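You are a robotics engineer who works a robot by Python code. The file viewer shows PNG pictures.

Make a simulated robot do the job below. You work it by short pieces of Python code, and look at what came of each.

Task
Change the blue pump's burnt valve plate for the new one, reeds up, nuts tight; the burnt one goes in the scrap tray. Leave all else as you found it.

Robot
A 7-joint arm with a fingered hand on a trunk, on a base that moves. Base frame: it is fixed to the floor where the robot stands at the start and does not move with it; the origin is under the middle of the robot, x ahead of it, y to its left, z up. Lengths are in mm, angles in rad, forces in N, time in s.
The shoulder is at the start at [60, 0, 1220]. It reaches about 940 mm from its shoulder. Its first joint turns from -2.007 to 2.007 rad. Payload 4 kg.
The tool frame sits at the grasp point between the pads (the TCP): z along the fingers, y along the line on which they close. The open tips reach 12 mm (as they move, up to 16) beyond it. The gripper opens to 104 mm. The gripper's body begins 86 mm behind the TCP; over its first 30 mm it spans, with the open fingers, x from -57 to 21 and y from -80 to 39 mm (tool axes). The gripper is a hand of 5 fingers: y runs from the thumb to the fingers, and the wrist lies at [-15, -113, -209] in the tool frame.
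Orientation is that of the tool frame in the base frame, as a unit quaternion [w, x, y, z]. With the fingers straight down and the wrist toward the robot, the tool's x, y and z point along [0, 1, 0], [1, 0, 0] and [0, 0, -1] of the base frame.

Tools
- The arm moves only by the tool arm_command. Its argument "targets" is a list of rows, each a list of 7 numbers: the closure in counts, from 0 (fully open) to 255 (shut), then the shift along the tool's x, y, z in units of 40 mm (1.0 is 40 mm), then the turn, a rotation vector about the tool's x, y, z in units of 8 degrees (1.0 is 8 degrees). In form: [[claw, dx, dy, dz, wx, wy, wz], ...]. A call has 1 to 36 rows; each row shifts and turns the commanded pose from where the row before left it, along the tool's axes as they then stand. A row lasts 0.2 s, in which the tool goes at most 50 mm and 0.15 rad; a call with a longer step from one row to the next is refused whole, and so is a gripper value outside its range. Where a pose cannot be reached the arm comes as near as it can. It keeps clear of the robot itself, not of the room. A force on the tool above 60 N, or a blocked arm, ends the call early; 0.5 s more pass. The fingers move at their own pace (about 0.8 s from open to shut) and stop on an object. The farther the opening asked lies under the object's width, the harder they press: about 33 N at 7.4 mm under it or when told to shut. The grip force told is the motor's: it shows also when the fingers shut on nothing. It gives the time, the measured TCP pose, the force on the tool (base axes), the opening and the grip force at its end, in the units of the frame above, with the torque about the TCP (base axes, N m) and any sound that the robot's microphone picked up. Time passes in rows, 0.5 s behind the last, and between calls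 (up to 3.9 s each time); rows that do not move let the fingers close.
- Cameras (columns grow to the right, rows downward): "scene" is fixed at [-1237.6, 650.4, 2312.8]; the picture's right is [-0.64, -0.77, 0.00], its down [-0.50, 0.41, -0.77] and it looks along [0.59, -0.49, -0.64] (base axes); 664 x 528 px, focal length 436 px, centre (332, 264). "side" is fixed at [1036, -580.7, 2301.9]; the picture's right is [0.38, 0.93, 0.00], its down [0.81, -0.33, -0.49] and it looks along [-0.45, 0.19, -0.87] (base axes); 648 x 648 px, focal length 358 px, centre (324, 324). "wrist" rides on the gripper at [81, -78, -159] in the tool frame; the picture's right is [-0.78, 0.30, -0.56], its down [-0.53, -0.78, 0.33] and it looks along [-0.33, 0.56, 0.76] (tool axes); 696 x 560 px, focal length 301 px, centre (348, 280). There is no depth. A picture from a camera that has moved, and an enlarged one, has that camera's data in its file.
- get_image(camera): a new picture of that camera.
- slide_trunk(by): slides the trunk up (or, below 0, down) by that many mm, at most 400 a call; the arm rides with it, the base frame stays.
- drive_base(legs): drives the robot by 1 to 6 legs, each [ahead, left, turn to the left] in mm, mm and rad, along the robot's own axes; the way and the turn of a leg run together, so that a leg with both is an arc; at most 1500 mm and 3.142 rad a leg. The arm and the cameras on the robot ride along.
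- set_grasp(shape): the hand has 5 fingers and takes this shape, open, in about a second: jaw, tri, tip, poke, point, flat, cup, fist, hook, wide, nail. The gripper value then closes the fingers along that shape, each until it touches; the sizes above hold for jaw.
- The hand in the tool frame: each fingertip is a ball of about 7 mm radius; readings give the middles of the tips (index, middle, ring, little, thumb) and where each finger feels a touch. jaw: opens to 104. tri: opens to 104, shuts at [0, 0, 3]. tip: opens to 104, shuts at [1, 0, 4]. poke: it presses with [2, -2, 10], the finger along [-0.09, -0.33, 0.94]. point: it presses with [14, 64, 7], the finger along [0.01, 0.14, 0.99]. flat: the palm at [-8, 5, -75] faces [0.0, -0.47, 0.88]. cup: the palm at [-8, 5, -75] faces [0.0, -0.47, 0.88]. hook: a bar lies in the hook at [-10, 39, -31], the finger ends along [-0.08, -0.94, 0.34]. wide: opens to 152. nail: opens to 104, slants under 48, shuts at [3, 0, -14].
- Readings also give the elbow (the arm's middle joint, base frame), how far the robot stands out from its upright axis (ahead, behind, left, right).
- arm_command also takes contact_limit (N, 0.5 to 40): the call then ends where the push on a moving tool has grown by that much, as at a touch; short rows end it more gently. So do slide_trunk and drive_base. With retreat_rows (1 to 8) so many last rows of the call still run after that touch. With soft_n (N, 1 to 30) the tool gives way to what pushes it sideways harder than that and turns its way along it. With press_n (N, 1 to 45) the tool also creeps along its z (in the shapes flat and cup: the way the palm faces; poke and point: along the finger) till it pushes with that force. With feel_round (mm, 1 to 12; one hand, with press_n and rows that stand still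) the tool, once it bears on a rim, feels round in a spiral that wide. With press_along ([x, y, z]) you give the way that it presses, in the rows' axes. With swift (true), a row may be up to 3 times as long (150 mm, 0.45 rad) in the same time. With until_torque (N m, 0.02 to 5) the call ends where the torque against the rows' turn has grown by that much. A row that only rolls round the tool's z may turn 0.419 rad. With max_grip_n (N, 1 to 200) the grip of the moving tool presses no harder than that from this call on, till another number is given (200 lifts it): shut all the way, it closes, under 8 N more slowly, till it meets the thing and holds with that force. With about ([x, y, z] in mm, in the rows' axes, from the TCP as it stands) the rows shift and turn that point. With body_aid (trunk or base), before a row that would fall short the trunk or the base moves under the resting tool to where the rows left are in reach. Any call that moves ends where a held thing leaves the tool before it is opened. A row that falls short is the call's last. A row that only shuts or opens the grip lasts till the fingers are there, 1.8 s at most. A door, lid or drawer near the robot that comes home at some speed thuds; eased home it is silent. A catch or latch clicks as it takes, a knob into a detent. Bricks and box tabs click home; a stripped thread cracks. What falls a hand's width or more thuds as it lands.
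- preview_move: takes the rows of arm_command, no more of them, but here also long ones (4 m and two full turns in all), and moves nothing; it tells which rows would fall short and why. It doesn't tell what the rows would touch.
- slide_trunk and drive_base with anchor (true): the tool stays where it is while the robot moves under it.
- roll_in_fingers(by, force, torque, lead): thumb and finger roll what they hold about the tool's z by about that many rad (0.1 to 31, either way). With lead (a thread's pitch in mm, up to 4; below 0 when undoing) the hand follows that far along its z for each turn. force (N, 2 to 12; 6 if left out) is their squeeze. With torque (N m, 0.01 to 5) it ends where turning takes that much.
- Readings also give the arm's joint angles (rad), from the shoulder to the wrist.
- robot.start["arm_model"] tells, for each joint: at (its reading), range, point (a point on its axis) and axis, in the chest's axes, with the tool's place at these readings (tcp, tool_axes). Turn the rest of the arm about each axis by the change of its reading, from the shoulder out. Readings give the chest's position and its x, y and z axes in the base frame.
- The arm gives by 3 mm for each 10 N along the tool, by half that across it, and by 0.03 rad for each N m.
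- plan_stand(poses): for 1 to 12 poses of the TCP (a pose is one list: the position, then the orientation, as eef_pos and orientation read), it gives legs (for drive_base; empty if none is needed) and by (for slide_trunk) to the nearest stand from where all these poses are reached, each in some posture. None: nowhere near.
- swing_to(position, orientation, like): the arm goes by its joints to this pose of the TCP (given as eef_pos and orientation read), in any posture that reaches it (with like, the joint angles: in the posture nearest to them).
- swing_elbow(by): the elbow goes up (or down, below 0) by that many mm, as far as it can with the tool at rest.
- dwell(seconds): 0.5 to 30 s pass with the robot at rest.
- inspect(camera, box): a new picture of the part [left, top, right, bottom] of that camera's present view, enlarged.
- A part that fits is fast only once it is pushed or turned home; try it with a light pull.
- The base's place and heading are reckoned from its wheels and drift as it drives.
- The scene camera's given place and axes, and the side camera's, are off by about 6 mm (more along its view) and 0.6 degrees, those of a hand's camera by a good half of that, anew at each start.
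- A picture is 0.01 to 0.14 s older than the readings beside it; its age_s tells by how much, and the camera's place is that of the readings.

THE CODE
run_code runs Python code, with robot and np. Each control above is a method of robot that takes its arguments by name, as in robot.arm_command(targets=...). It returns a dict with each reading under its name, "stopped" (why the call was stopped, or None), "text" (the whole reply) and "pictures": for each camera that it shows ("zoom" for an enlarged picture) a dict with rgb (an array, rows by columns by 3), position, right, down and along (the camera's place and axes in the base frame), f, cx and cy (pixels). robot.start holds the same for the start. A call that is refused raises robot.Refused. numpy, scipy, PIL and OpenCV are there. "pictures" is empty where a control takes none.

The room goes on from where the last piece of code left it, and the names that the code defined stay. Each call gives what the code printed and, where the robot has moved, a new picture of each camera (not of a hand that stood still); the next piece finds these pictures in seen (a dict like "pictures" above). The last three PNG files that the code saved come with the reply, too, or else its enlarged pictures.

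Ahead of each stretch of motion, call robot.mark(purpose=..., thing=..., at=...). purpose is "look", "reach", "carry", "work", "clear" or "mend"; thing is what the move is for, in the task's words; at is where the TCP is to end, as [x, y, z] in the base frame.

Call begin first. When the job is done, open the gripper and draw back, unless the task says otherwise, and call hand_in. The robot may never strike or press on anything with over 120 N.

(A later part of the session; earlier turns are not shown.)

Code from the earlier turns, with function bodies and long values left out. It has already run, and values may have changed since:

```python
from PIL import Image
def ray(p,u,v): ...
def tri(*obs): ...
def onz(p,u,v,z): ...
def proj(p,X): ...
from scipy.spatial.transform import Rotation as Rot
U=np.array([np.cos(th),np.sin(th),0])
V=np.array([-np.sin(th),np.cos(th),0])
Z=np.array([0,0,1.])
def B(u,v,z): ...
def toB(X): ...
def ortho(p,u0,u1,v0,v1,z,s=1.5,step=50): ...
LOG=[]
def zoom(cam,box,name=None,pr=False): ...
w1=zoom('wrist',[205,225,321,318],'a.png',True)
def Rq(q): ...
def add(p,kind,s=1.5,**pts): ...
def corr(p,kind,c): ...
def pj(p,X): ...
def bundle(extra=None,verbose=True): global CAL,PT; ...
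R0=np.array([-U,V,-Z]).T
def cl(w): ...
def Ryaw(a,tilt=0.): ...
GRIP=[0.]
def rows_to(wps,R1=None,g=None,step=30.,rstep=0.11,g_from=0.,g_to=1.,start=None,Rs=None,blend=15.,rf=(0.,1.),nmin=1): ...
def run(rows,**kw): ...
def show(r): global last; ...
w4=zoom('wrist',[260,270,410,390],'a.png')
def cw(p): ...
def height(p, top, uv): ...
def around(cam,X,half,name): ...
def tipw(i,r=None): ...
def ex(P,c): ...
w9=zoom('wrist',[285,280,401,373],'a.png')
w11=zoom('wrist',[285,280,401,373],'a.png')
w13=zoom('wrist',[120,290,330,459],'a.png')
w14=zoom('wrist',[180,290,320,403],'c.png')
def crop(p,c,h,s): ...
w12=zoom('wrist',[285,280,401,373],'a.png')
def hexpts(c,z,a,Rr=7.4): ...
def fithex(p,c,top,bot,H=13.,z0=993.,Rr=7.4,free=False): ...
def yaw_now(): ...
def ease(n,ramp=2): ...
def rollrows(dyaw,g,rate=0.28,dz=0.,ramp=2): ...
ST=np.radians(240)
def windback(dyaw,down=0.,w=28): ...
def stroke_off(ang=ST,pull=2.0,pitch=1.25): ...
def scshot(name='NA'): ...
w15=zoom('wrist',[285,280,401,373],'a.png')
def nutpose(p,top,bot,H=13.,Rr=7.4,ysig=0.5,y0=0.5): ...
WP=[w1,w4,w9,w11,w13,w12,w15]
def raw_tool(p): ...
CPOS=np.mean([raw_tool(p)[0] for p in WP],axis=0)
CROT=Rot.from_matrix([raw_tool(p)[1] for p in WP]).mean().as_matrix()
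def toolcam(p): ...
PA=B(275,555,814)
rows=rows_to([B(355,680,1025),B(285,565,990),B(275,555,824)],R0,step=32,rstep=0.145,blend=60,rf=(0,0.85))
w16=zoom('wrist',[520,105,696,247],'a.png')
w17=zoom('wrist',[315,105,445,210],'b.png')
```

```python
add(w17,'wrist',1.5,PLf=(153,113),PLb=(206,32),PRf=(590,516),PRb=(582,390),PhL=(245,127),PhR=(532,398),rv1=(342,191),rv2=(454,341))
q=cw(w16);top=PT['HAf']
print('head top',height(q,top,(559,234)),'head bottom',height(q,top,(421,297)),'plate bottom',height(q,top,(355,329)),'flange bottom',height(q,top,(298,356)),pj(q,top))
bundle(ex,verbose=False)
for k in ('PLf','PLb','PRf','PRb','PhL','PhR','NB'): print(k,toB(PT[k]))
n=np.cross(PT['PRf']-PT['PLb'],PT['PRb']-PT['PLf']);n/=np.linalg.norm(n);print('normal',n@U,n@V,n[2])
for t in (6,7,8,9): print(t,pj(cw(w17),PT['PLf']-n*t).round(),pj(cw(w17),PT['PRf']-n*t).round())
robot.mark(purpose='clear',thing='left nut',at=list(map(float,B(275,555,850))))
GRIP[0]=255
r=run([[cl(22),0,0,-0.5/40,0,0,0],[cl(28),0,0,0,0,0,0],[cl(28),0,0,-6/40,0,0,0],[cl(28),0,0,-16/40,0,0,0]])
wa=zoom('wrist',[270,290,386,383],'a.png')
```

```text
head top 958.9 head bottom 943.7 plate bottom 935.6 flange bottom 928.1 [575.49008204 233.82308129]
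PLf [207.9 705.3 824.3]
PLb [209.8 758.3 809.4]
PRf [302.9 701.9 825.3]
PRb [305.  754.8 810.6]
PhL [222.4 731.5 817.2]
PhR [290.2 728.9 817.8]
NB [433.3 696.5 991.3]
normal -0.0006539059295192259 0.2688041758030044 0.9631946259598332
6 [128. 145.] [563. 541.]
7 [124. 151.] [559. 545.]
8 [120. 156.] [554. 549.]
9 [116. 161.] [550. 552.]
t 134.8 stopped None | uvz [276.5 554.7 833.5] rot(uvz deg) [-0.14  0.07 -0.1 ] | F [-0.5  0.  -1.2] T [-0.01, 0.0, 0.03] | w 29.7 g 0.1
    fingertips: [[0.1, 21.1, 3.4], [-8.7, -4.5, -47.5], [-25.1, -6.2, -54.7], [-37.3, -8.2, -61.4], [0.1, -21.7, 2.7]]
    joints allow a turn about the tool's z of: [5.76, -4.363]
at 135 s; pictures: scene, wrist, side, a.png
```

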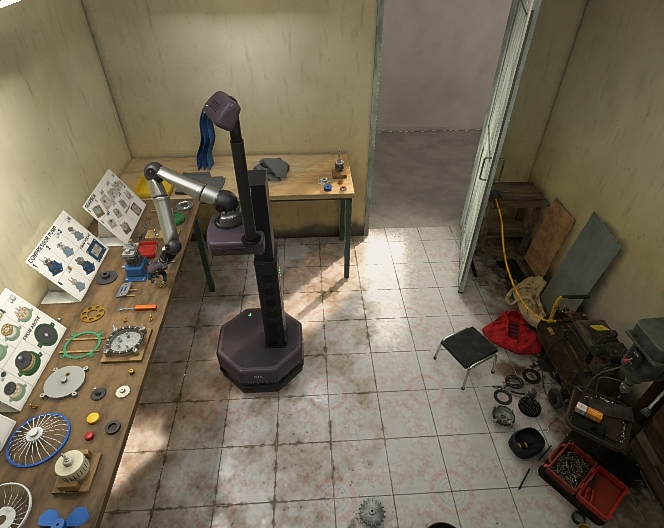

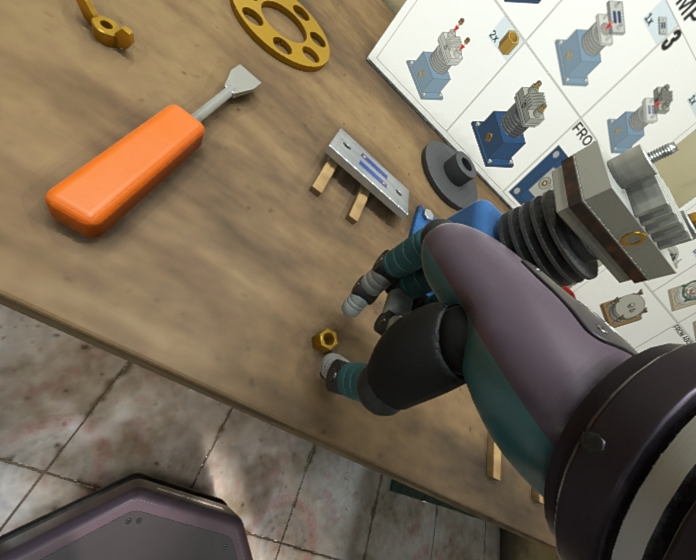

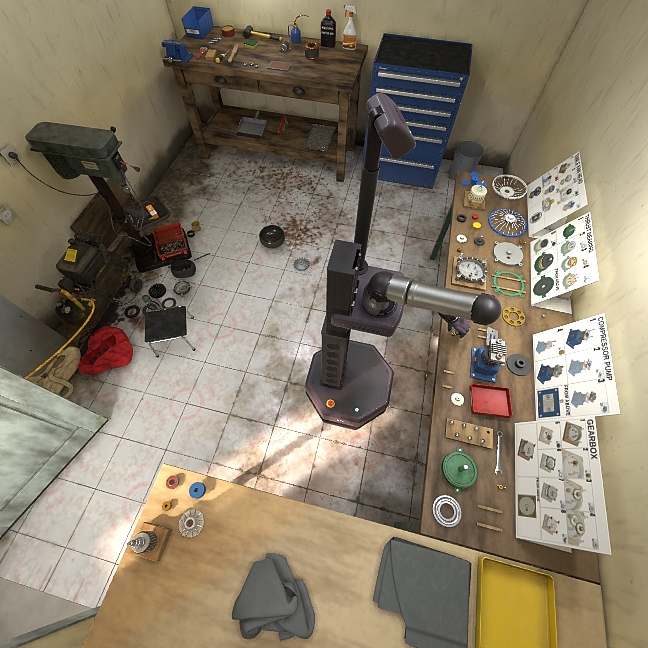

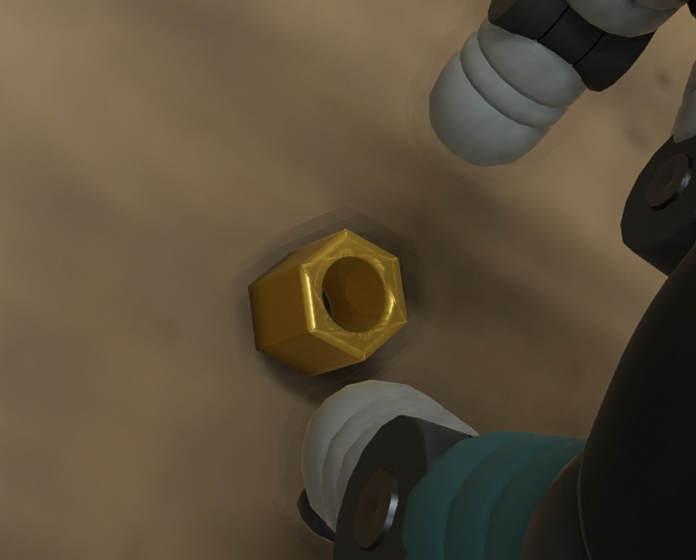

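```python
topA=[(346,229),(398,258),(407,321),(364,360),(312,331),(302,264)];botA=[(249,286),(256,348),(308,376)]
fa=fithex(cw(wa),B(276,555,0),topA,botA,z0=816,free=True);print(fa,toB(B(276,555,0)+[*fa[2],0]),toB(onz(cw(wa),*np.mean(topA,axis=0),815.7)))
NUTA=onz(cw(wa),*np.mean(topA,axis=0),815.7)
fb=fithex(cw(w14),PT['NB'],[(265,169),(328,202),(331,272),(268,310),(202,278),(201,205)],[(173,229),(174,300),(237,331)],free=True);print(fb)
w18=zoom('wrist',[590,120,696,205],'a.png')
yB=np.radians(fb[1]-120) ; 
yB=np.radians((fb[1]+30-90+130)%60-130);print(np.degrees(yB))
tB=B(433.2,696.6,989.6)
robot.mark(purpose='reach',thing='right nut of the blue pump',at=list(map(float,tB)))
rows=rows_to([B(290,570,1010),B(433.2,696.6,1040),B(433.2,696.6,1003)],Ryaw(yB),step=35,rstep=0.145,blend=60,rf=(0.15,0.95))
print(len(rows));r=run(rows)
wa=zoom('wrist',[275,285,391,378],'b.png')
```

```text
(np.float64(814.85), np.float64(1.8), array([0.76, 0.18]), np.float64(2.4)) [276.5 555.6   0. ] [276.1 555.2 815.7]
(np.float64(990.1), np.float64(30.0), array([-0.47, -0.01]), np.float64(3.6))
-90.0
18
t 138.9 stopped None | uvz [ 432.9  695.9 1003.9] rot(uvz deg) [-4.00e-02 -2.80e-01 -9.01e+01] | F [ 0.   0.1 -0.5] T [0.0, 0.01, 0.01] | w 29.7 g 0.1
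    fingertips: [[0.1, 21.1, 3.4], [-8.7, -4.5, -47.5], [-25.1, -6.2, -54.7], [-37.3, -8.2, -61.4], [0.1, -21.7, 2.7]]
    joints allow a turn about the tool's z of: [4.538, -1.571]
at 139 s; pictures: scene, wrist, side, a.png, b.png
```

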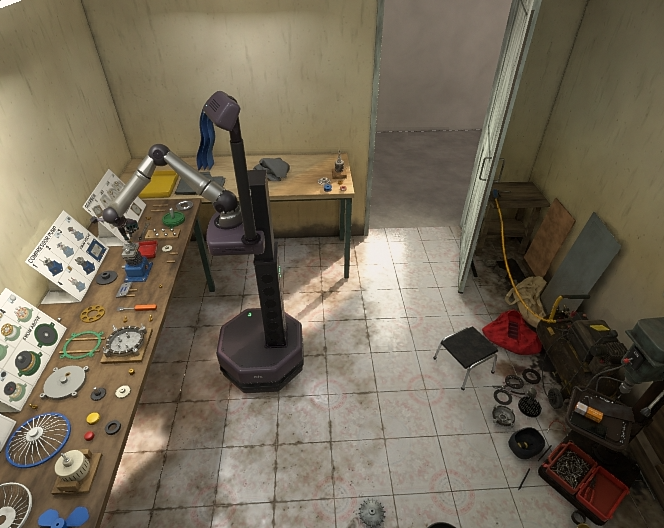

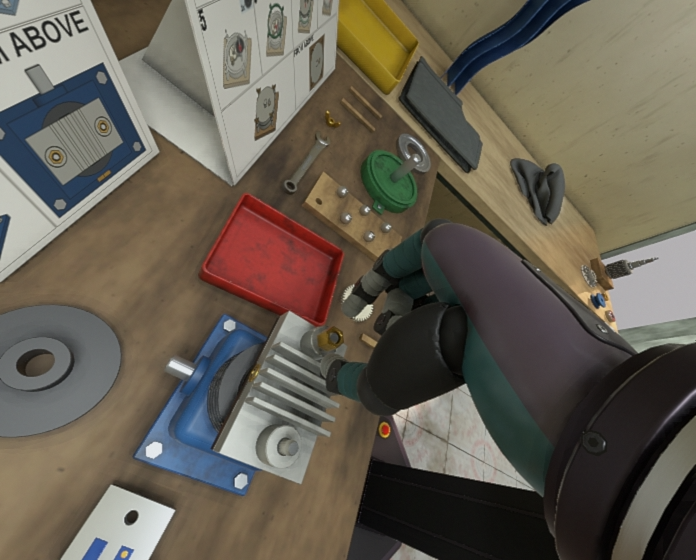

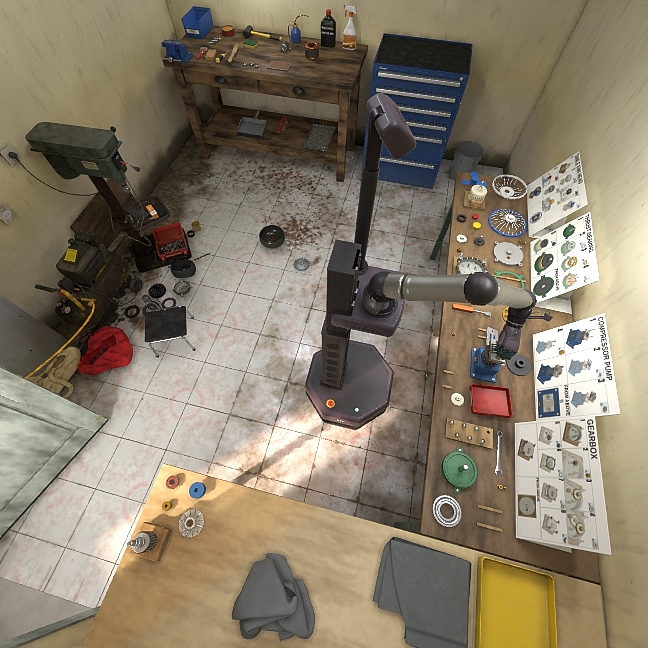

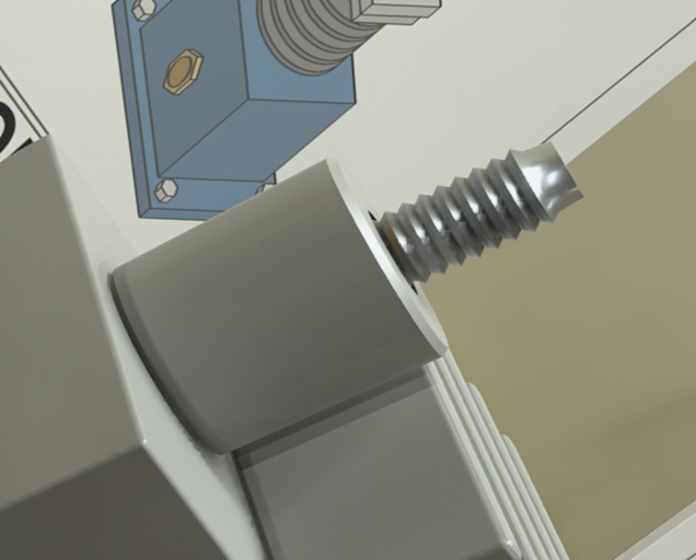

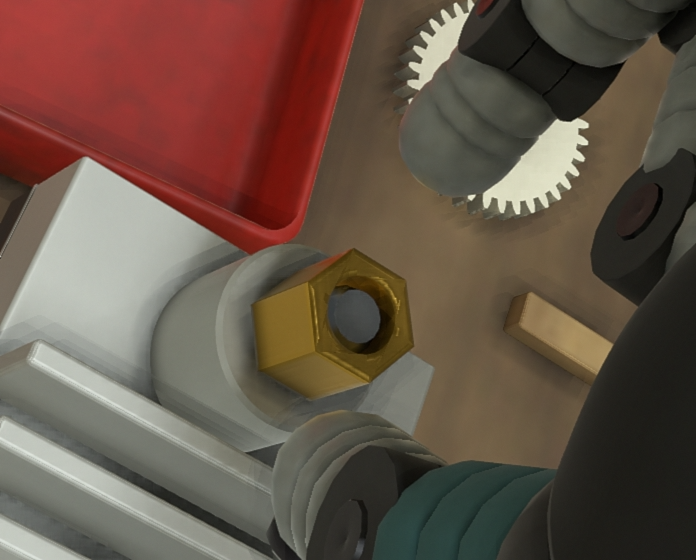

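```python
print(last['joint angles'],last['elbow'])
for l in LOG: print(l['clock'],l['joint angles'],toB(l['elbow']))
dn=[[cl(28),0,0,14/40,0,0,0]]
print(robot.preview_move(targets=dn+rollrows(ST,255,rate=0.146))['text'])
print(robot.preview_move(targets=dn+rollrows(-ST,255,rate=0.146))['text'])
```

```text
[0.318, 0.944, 0.688, 1.529, 1.906, -1.361, -0.745] [648.2, 85.1, 1423.9]
2.9 [0.038, 0.127, -0.188, 2.152, 0.597, 0.276, -0.745] [ 387.5  221.4 1565.4]
3.8 [0.038, 0.129, -0.188, 2.15, 0.597, 0.276, -0.745] [ 387.5  221.4 1565.4]
6.0 [-0.031, 0.572, -0.016, 1.916, 0.717, 0.009, -0.703] [ 382.8  367.4 1513.3]
8.9 [-0.826, 0.911, -0.878, 1.873, 1.058, 0.195, -0.141] [ 184.4  369.6 1434.2]
11.0 [-0.831, 0.911, -0.881, 1.874, 1.056, 0.195, -0.138] [ 183.5  369.8 1432.1]
38.2 [0.403, 1.293, 0.916, 0.944, -0.456, 1.695, -2.327] [ 519.4  484.9 1313.1]
38.8 [0.401, 1.297, 0.915, 0.944, -0.456, 1.693, -2.327] [ 518.4  487.1 1312.1]
95.1 [0.003, 0.628, 0.028, 1.92, 0.478, -0.065, -0.466] [ 385.6  384.  1500.6]
100.5 [-0.867, 1.478, -1.398, 1.274, 0.777, 1.463, 1.648] [ 120.6  406.6 1248. ]
108.7 [0.518, 1.26, 0.937, 1.077, -0.351, 1.473, -2.039] [ 553.6  466.3 1325. ]
110.1 [0.52, 1.257, 0.937, 1.079, -0.349, 1.473, -2.039] [ 553.   466.6 1327.1]
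114.8 [-0.873, 1.484, -1.401, 1.281, 0.789, 1.456, 1.644] [ 117.7  403.9 1247.7]
123.2 [0.517, 1.25, 0.92, 1.079, -0.332, 1.47, -2.056] [ 550.   466.6 1328.5]
125.1 [0.517, 1.223, 0.93, 1.077, -0.319, 1.492, -2.044] [ 549.1  461.9 1335.8]
130.4 [0.291, 1.271, 0.606, 2.152, 0.483, -0.983, -0.719] [ 483.7  499.1 1322.3]
132.7 [0.283, 1.307, 0.586, 2.128, 0.456, -0.988, -0.707] [ 482.   504.9 1310.8]
134.8 [0.288, 1.237, 0.609, 2.168, 0.503, -0.969, -0.716] [ 483.3  496.9 1336.2]
138.9 [0.318, 0.944, 0.688, 1.529, 1.906, -1.361, -0.745] [ 475.2  449.  1423.9]
every row is in reach
fingertips at the last pose, as now bent (base frame): [[739.0, 302.0, 986.0], [758.0, 321.0, 1037.0], [755.0, 337.0, 1045.0], [751.0, 348.0, 1052.0], [778.0, 319.0, 987.0]]
every row is in reach
fingertips at the last pose, as now bent (base frame): [[761.0, 332.0, 986.0], [767.0, 306.0, 1037.0], [783.0, 301.0, 1045.0], [794.0, 299.0, 1052.0], [756.0, 290.0, 987.0]]
at 139 s; pictures: scene, wrist, side
```

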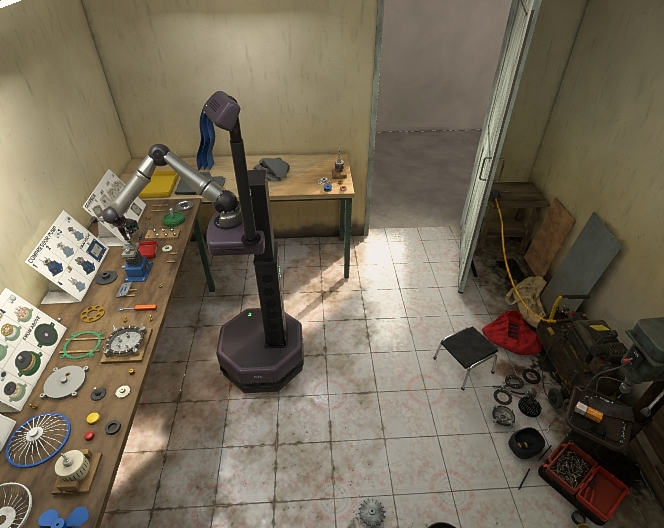

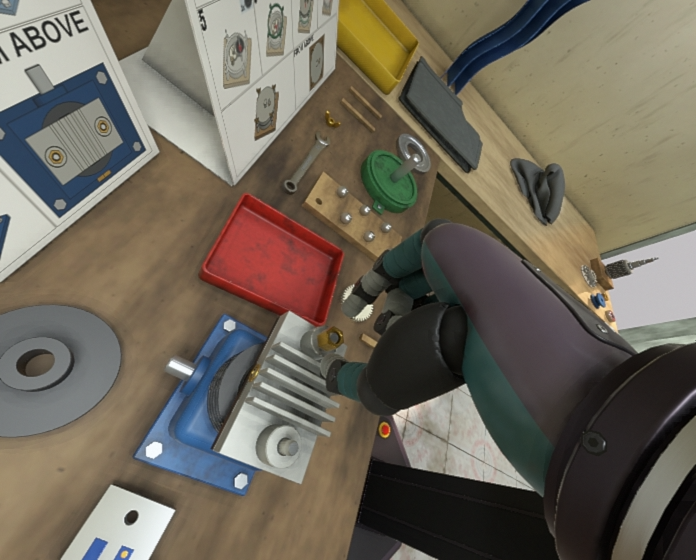

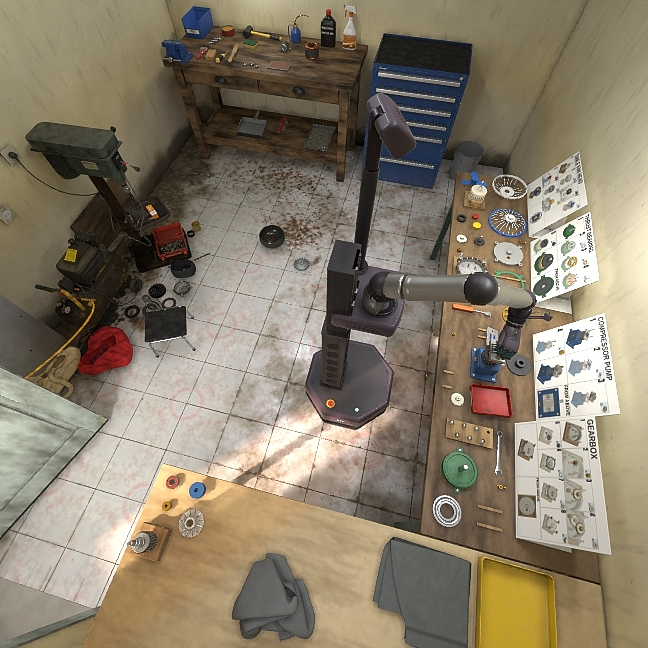

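```python
topB=[(353,249),(405,279),(414,347),(370,381),(318,349),(310,281)]
def ontool(p,uv,z):
    o,d=ray(toolcam(p),*uv);return (o+d*(z-o[2])/d[2]).round(2)
nb=ontool(wa,np.mean(topB,axis=0),1003.4-991.0);print('nut B top in tool',nb, toB(onz(cw(wa),*np.mean(topB,axis=0),991.0)))
d=nb-[0.5,0.5,-1.3]
d[:2]=np.clip(d[:2],-1.5,1.5)*0.7;print(d)
rows=[[cl(26)]+list(map(float,d*k/40))+[0,0,0] for k in(0.3,0.4,0.3)]+[[cl(26),0,0,0,0,0,0],[255,0,0,0,0,0,0]]
r=run(rows,max_grip_n=14)
wa=zoom('wrist',[285,280,401,373],'a.png')
```

```text
nut B top in tool [-0.54  0.83 12.4 ] [434.2 695.1 991. ]
[-0.728  0.231 13.7  ]
t 142.0 stopped None | uvz [434.3 695.7 990.6] rot(uvz deg) [ 8.00e-02 -2.40e-01 -9.01e+01] | F [ 0.7 -0.4 -0.2] T [-0.02, -0.03, 0.0] | w 11.1 g 13.5
    mean force: [0.42, -0.48, 0.12]
    fingertips: [[1.1, 10.8, 3.7], [-7.6, -2.0, -54.2], [-24.9, -6.8, -61.9], [-36.3, -7.2, -68.0], [0.1, -11.0, 1.7]]
    touch: [[0.9, 6.9, 3.7], -, -, -, [-0.1, -6.1, 1.7]]
    joints allow a turn about the tool's z of: [4.538, -1.745]
at 142 s; pictures: scene, wrist, side, a.png
```

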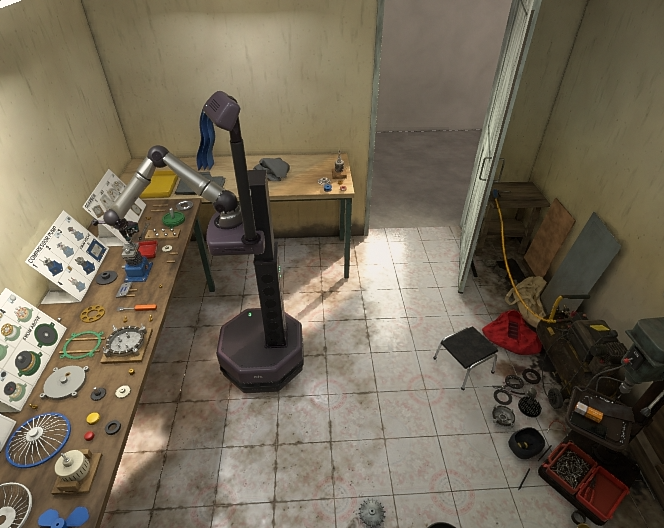

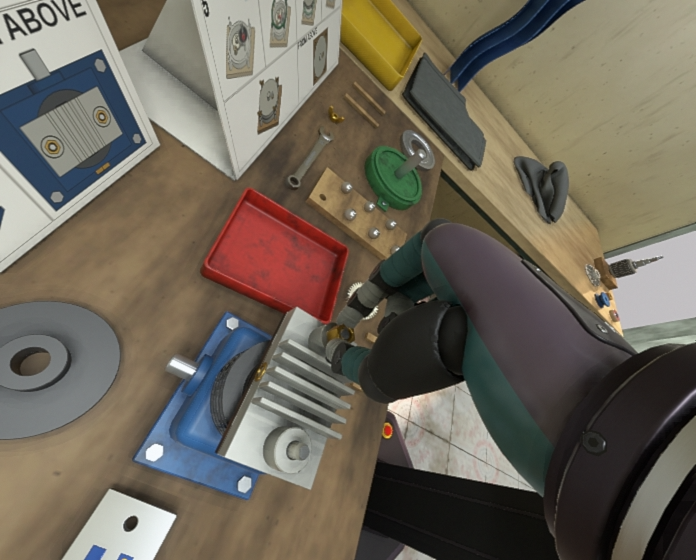

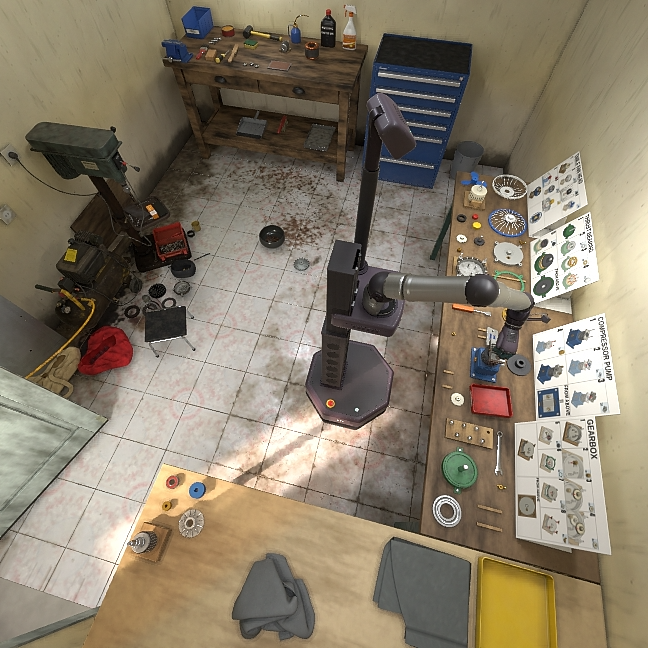

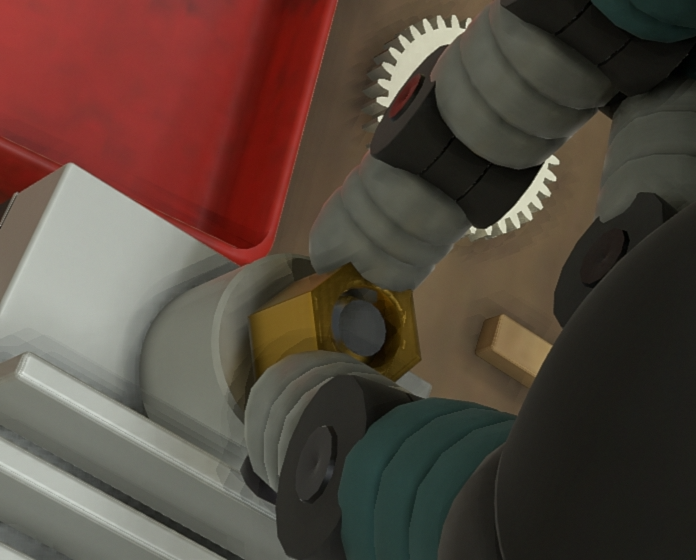

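```python
robot.mark(purpose='work',thing='right nut of the blue pump',at=list(map(float,B(433.2,696.6,995))))
r=run([[255,0,0,0,0,0,-2.5/8]]*8,until_torque=0.1)
wb=zoom('wrist',[285,280,401,373],'a.png')
```

```text
t 144.1 stopped None | uvz [434.3 695.2 990.7] rot(uvz deg) [ -0.    -0.39 -70.36] | F [ 1.5  0.3 -1. ] T [0.01, -0.01, -0.04] | w 11.2 g 14.6
    fingertips: [[1.1, 10.8, 3.7], [-7.6, -1.9, -57.4], [-25.4, -3.7, -66.9], [-37.6, -4.7, -70.6], [1.0, -11.1, 1.3]]
    touch: [[1.1, 7.4, 4.5], -, -, -, [1.1, -6.5, 1.9]]
    joints allow a turn about the tool's z of: [4.887, -4.538]
at 144 s; pictures: scene, wrist, side, a.png
```

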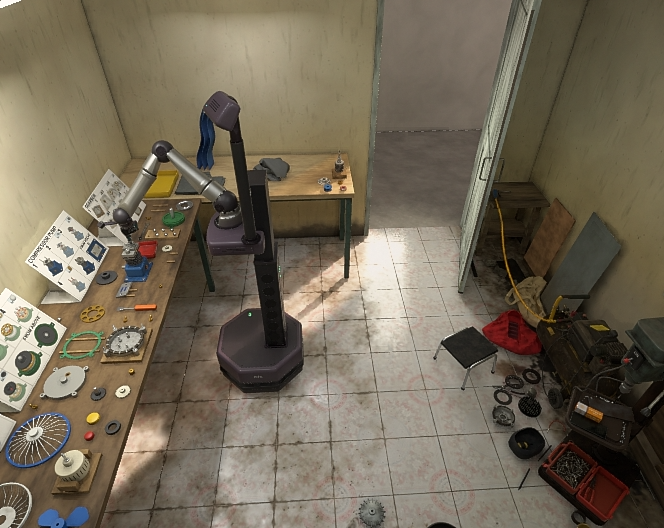

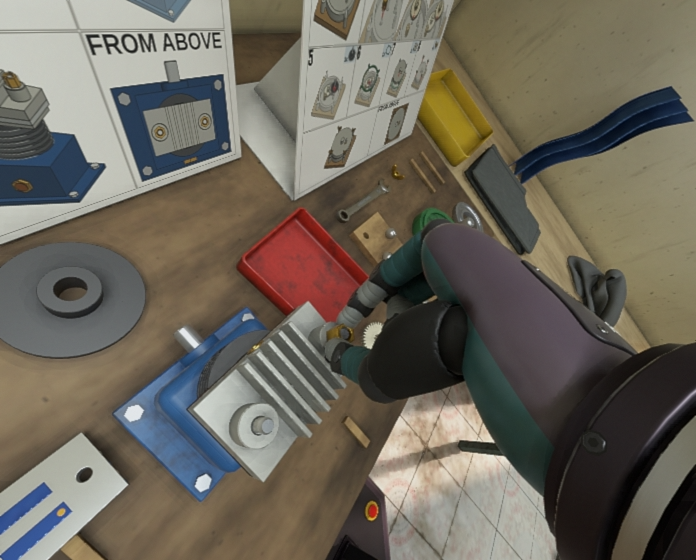

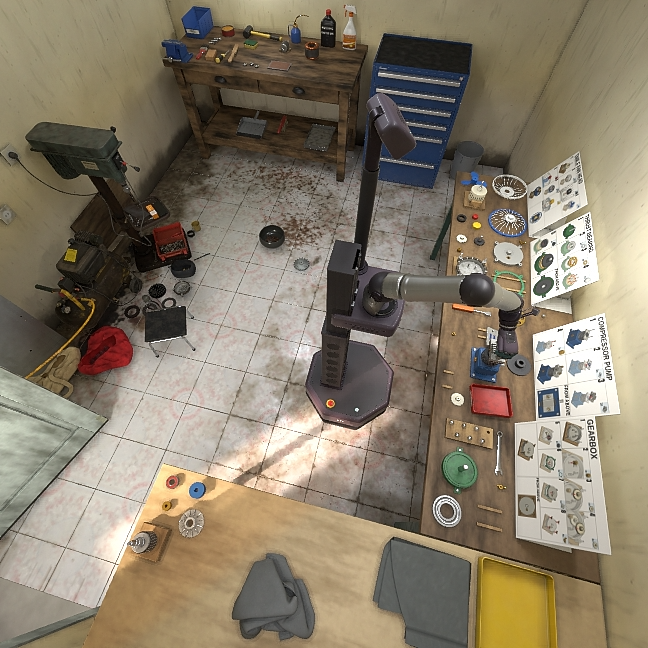

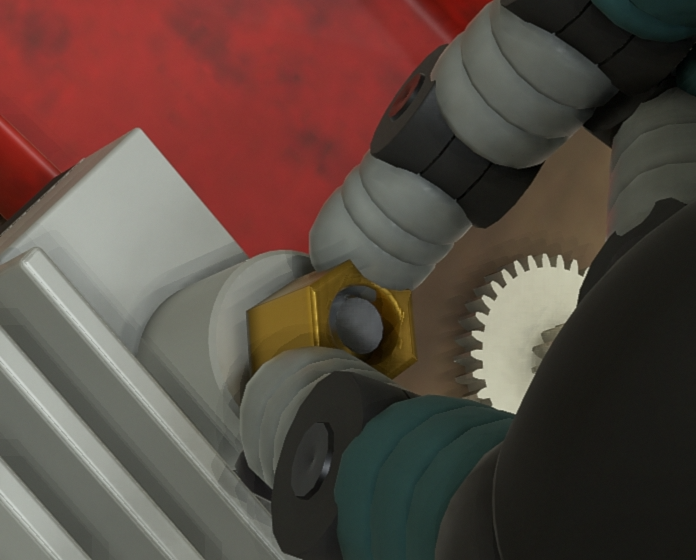

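```python
a=np.radians(220)
r=run(rollrows(a,255,rate=0.146,dz=0.83),max_grip_n=8);print(r['joint angles'])
def stroke_plain(ang=ST,pitch=1.25):
    return run([[255,0,0,0,0,0,0]]+rollrows(ang,255,rate=0.146,dz=pitch*ang/2/np.pi),max_grip_n=8)
SC=[]
if not r['stopped'] and r['width']>6:
    r=windback(-ST,0);print(r['joint angles']);scshot('NB')
    wa=zoom('wrist',[285,280,401,373],'a.png')
```

```text
t 151.2 stopped None | uvz [433.8 696.3 990.7] rot(uvz deg) [1.5000e-01 5.0000e-02 1.4989e+02] | F [-0.  -2.   1.8] T [-0.01, 0.03, 0.04] | w 9.8 g 8.1
    fingertips: [[1.6, 9.9, 4.2], [-8.0, -1.7, -59.3], [-25.4, -3.7, -66.9], [-37.6, -4.7, -70.6], [1.0, -12.5, 1.9]]
    touch: [[0.9, 5.8, 4.0], -, -, -, [1.3, -7.5, 2.2]]
    joints allow a turn about the tool's z of: [6.283, -0.698]
[0.38, 1.206, 0.565, 0.918, -0.218, 1.688, -2.58]
t 156.2 stopped None | uvz [431.9 694.3 989.6] rot(uvz deg) [-8.000e-02 -1.600e-01 -8.984e+01] | F [-0.4 -0.8 -0.3] T [-0.01, -0.04, 0.0] | w 30.2 g 0.0
    fingertips: [[0.4, 22.2, 3.8], [-9.7, -4.2, -47.4], [-25.1, -7.5, -54.9], [-36.3, -7.6, -62.3], [-0.4, -22.1, 2.7]]
    joints allow a turn about the tool's z of: [4.538, -4.887]
[-0.031, 0.846, 0.154, 1.532, 2.253, -1.08, -0.876]
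at 156 s; pictures: scene, wrist, side, a.png
```

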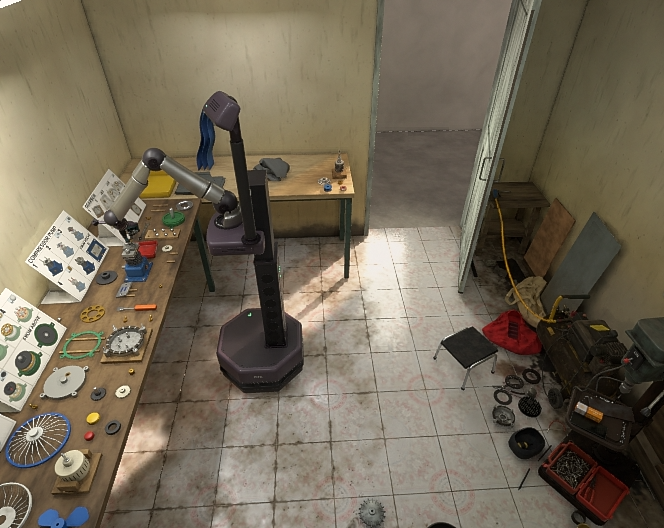

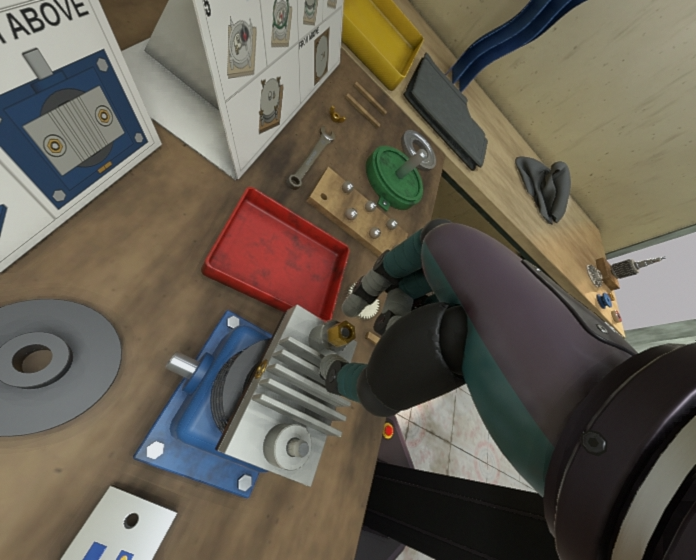

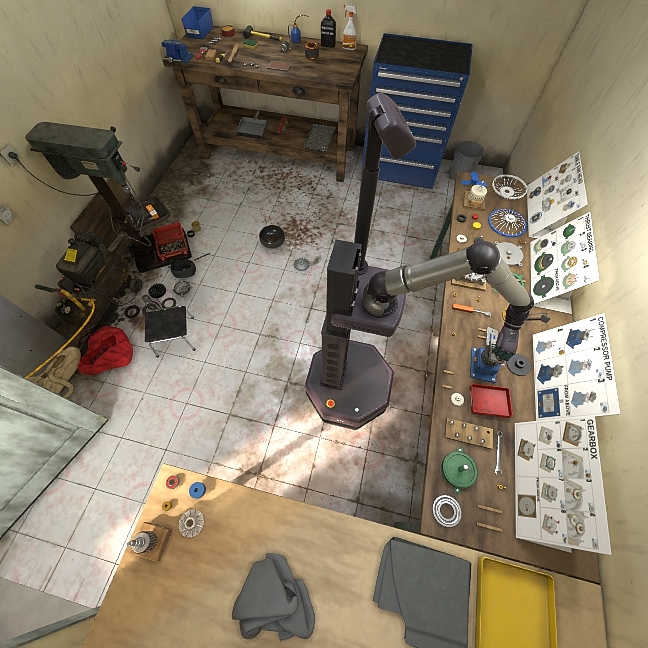

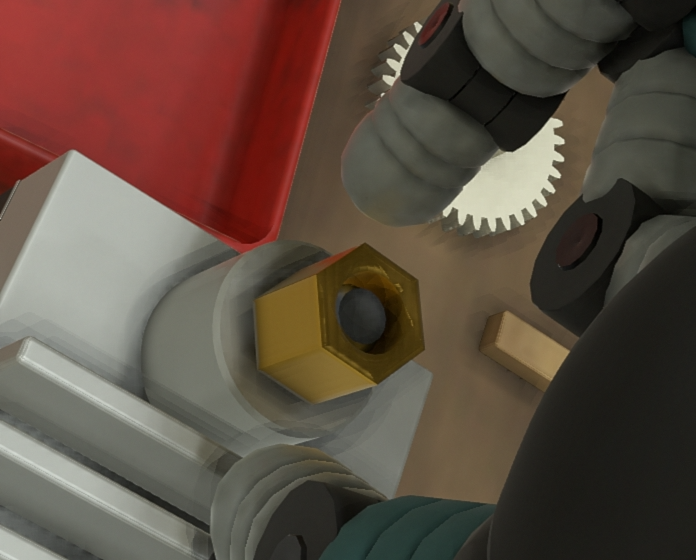

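```python
def corr_row(tgt,g,gain=0.8,lim=3.):
    d=Rq(last['orientation']).T@(np.array(tgt)-last['eef_pos'])*gain;d=np.clip(d,-lim,lim)
    return [float(g)]+list(map(float,d/40))+[0,0,0]
def stroke(tgt,ang,pull=0.,pitch=1.25,grip=8,**kw):
    rows=[corr_row(tgt,cl(20)),[255,0,0,0,0,0,0]]+rollrows(ang,255,rate=0.146,dz=pitch*ang/2/np.pi)
    if pull: rows+=[[255,0,0,-pull/40,0,0,0]]+[[255,0,0,0,0,0,0]]*2
    return run(rows,max_grip_n=grip,**kw)
SB=B(433.3,696.2,0)
rise=0.83
for i in range(2):
    r=stroke(SB+Z*(989.6+rise),ST);rise+=0.83
    if r['stopped'] or r['width']<6: break
    r=windback(-ST,0);scshot('NB')
    if r['stopped']: break
wa=zoom('wrist',[285,280,401,373],'a.png')
Image.fromarray(np.hstack([crop(p,(335,275),50,3) for p in SC])).save('b.png')
```

```text
t 164.1 stopped None | uvz [434.5 696.9 991.8] rot(uvz deg) [ -0.44   0.35 150.14] | F [ 0.2 -2.   1.7] T [-0.04, 0.05, 0.0] | w 8.1 g 7.8
    fingertips: [[0.3, 12.0, 4.5], [-8.2, -1.6, -58.2], [-25.2, -4.2, -66.2], [-37.2, -6.2, -70.3], [0.4, -10.8, 2.9]]
    touch: [[1.4, 6.7, 4.7], -, -, -, [0.2, -6.0, 3.2]]
    joints allow a turn about the tool's z of: [2.967, -0.698]
t 169.2 stopped None | uvz [433.  697.  990.6] rot(uvz deg) [-8.000e-02 -1.600e-01 -8.994e+01] | F [0.6 0.8 0. ] T [0.01, -0.02, -0.02] | w 30.5 g 0.1
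    fingertips: [[0.2, 21.4, 3.6], [-8.0, -3.2, -46.9], [-24.6, -6.6, -56.0], [-36.3, -7.7, -62.3], [-0.8, -22.0, 3.3]]
    joints allow a turn about the tool's z of: [4.538, -4.887]
t 177.4 stopped None | uvz [435.7 696.7 992. ] rot(uvz deg) [-5.0000e-02  1.5000e-01  1.5008e+02] | F [-0.4 -1.5  1.7] T [0.01, 0.01, 0.0] | w 11.8 g 8.0
    fingertips: [[1.1, 10.3, 4.0], [-8.2, -1.8, -59.8], [-24.9, -4.6, -65.8], [-37.3, -5.1, -70.0], [-0.6, -12.3, 2.4]]
    touch: [[0.7, 7.4, 4.1], -, -, -, [0.5, -5.7, 1.6]]
    joints allow a turn about the tool's z of: [2.967, -0.698]
t 182.5 stopped None | uvz [434.2 696.4 992.7] rot(uvz deg) [ 1.600e-01 -8.000e-02 -8.974e+01] | F [-0.4 -0.5 -0.3] T [-0.02, 0.02, 0.02] | w 29.7 g 0.1
    fingertips: [[0.2, 20.2, 4.0], [-8.4, -2.6, -47.0], [-24.3, -6.2, -55.1], [-36.3, -8.2, -61.3], [-0.2, -21.7, 3.4]]
    joints allow a turn about the tool's z of: [4.538, -4.887]
at 183 s; pictures: scene, wrist, side, a.png, b.png
```

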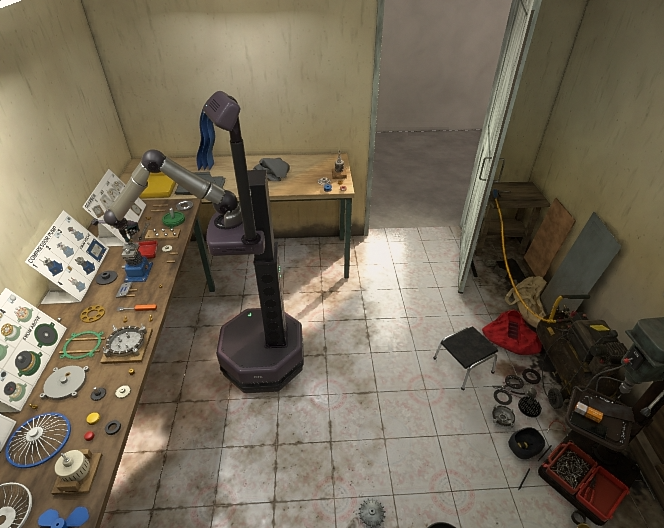

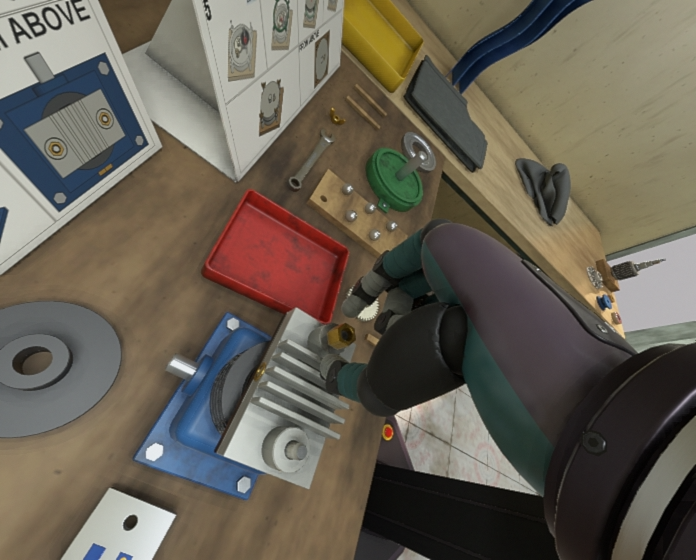

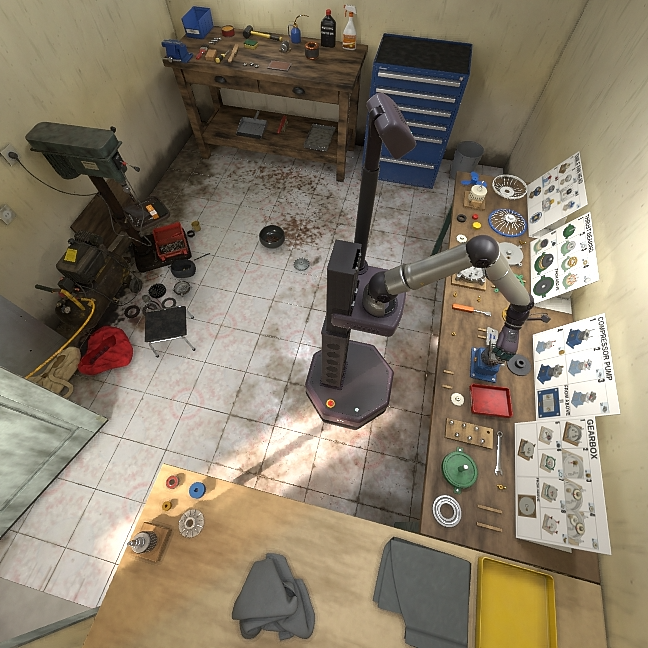

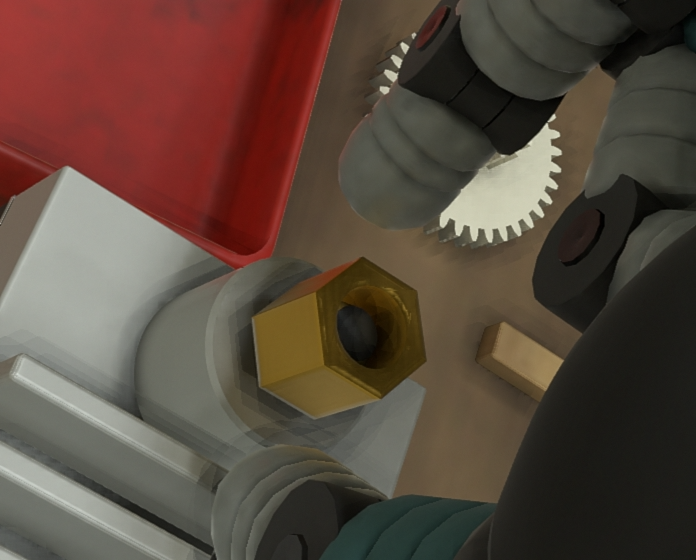

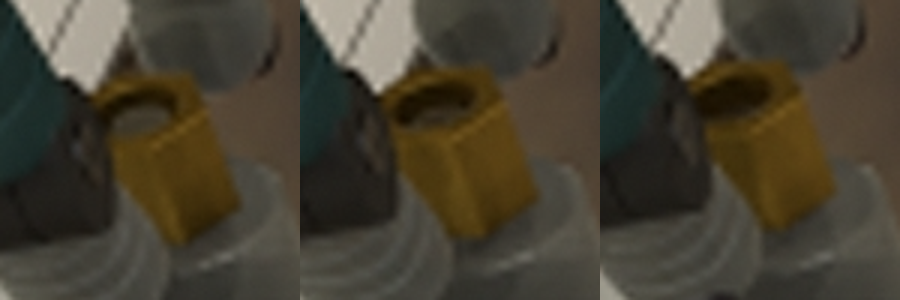

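```python
rise=2.9
for i in range(3):
    r=stroke(SB+Z*(989.4+rise),ST,pull=2.4,pitch=1.5);rise+=1.0
    if r['stopped'] or r['width']<6 or r['mean force'][2]>-1.3: break
    r=windback(-ST,2.4);scshot('NB')
    if r['stopped']: break
print(i)
wa=zoom('wrist',[285,280,401,373],'a.png')
```

```text
t 191.1 stopped None | uvz [434.  696.1 993. ] rot(uvz deg) [1.5000e-01 5.4000e-01 1.5055e+02] | F [-2.1 -3.5 -1.3] T [0.0, 0.03, 0.03] | w 6.4 g 7.7
    mean force: [-2.17, -1.52, -0.99]
    fingertips: [[1.3, 10.9, 4.8], [-8.4, -1.8, -58.3], [-24.6, -3.7, -65.4], [-36.6, -6.1, -70.1], [1.2, -11.6, 2.2]]
    touch: [[1.1, 5.3, 5.0], -, -, -, [-0.6, -7.3, 3.1]]
    joints allow a turn about the tool's z of: [2.967, -0.698]
0
at 191 s; pictures: scene, wrist, side, a.png
```

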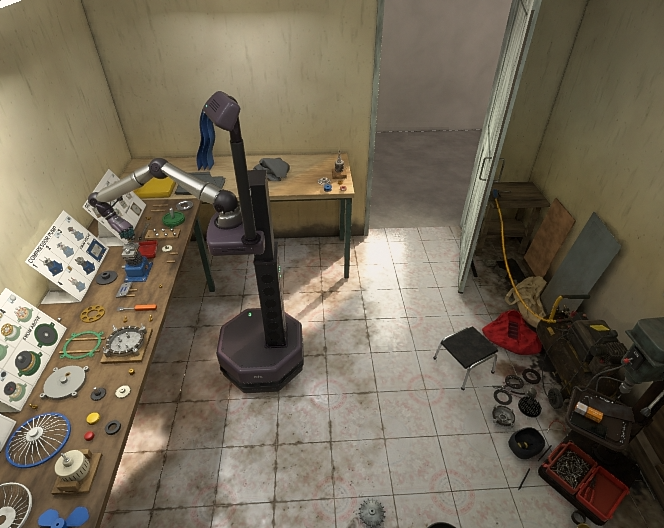

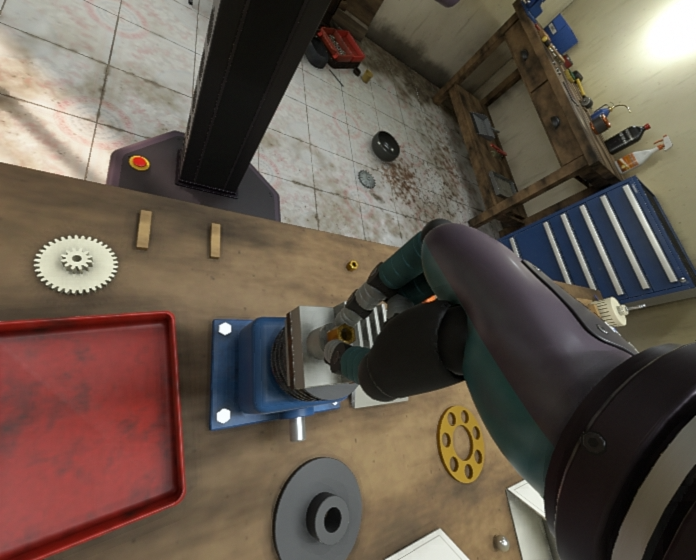

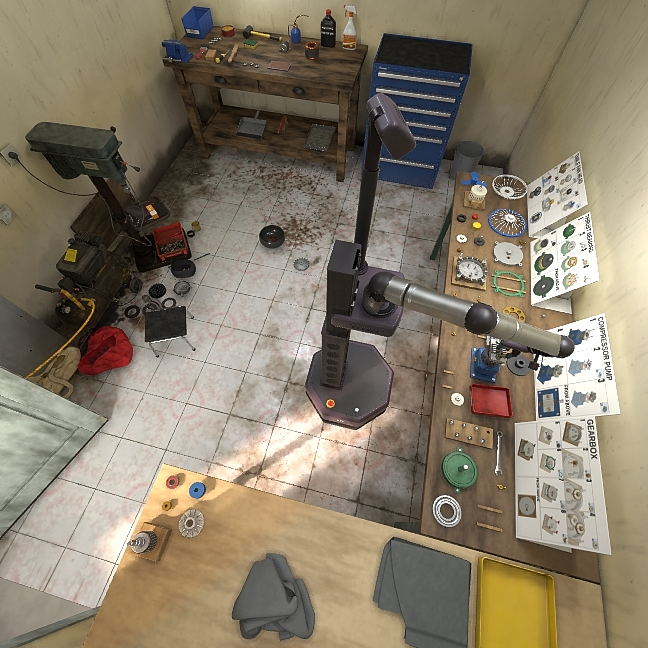

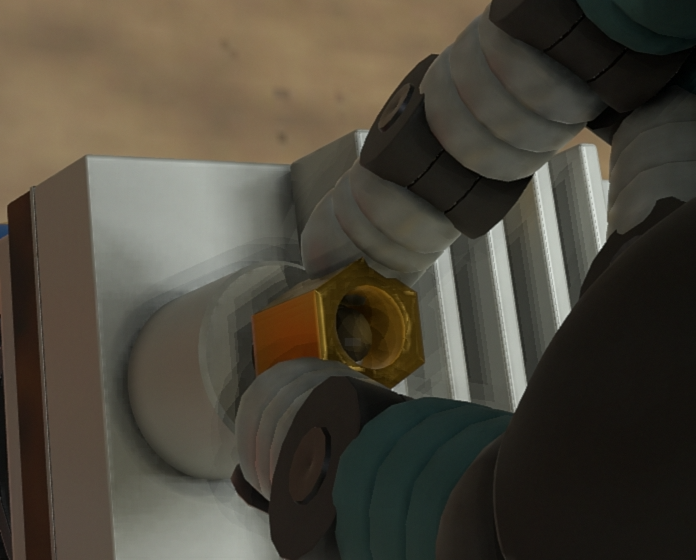

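```python
r=windback(-ST,1.8)
r=stroke(SB+Z*(989.4+rise),ST,pull=3.2,pitch=1.5);rise+=1.0
wa=zoom('wrist',[285,280,401,373],'a.png')
```

```text
t 195.6 stopped None | uvz [432.7 694.7 991.4] rot(uvz deg) [-2.400e-01 -8.000e-02 -8.984e+01] | F [-0.2 -0.3  0.1] T [-0.04, 0.0, 0.0] | w 29.0 g 0.1
    fingertips: [[-0.1, 21.8, 4.1], [-7.9, -4.4, -48.0], [-25.7, -7.4, -56.1], [-35.3, -9.0, -61.7], [0.2, -22.3, 2.8]]
    joints allow a turn about the tool's z of: [4.538, -4.887]
t 203.9 stopped None | uvz [434.2 696.4 997.4] rot(uvz deg) [ -0.29   0.4  150.65] | F [-1.3 -3.4 -1.4] T [-0.02, 0.06, -0.01] | w 7.4 g 7.4
    mean force: [-2.5, -1.1, -0.41]
    fingertips: [[2.3, 11.1, 4.9], [-8.3, -2.0, -58.8], [-24.4, -5.1, -66.0], [-36.5, -5.0, -69.7], [1.1, -12.1, 2.3]]
    touch: [[0.8, 6.8, 4.8], -, -, -, [1.5, -6.0, 2.4]]
    joints allow a turn about the tool's z of: [2.967, -0.698]
at 204 s; pictures: scene, wrist, side, a.png
```

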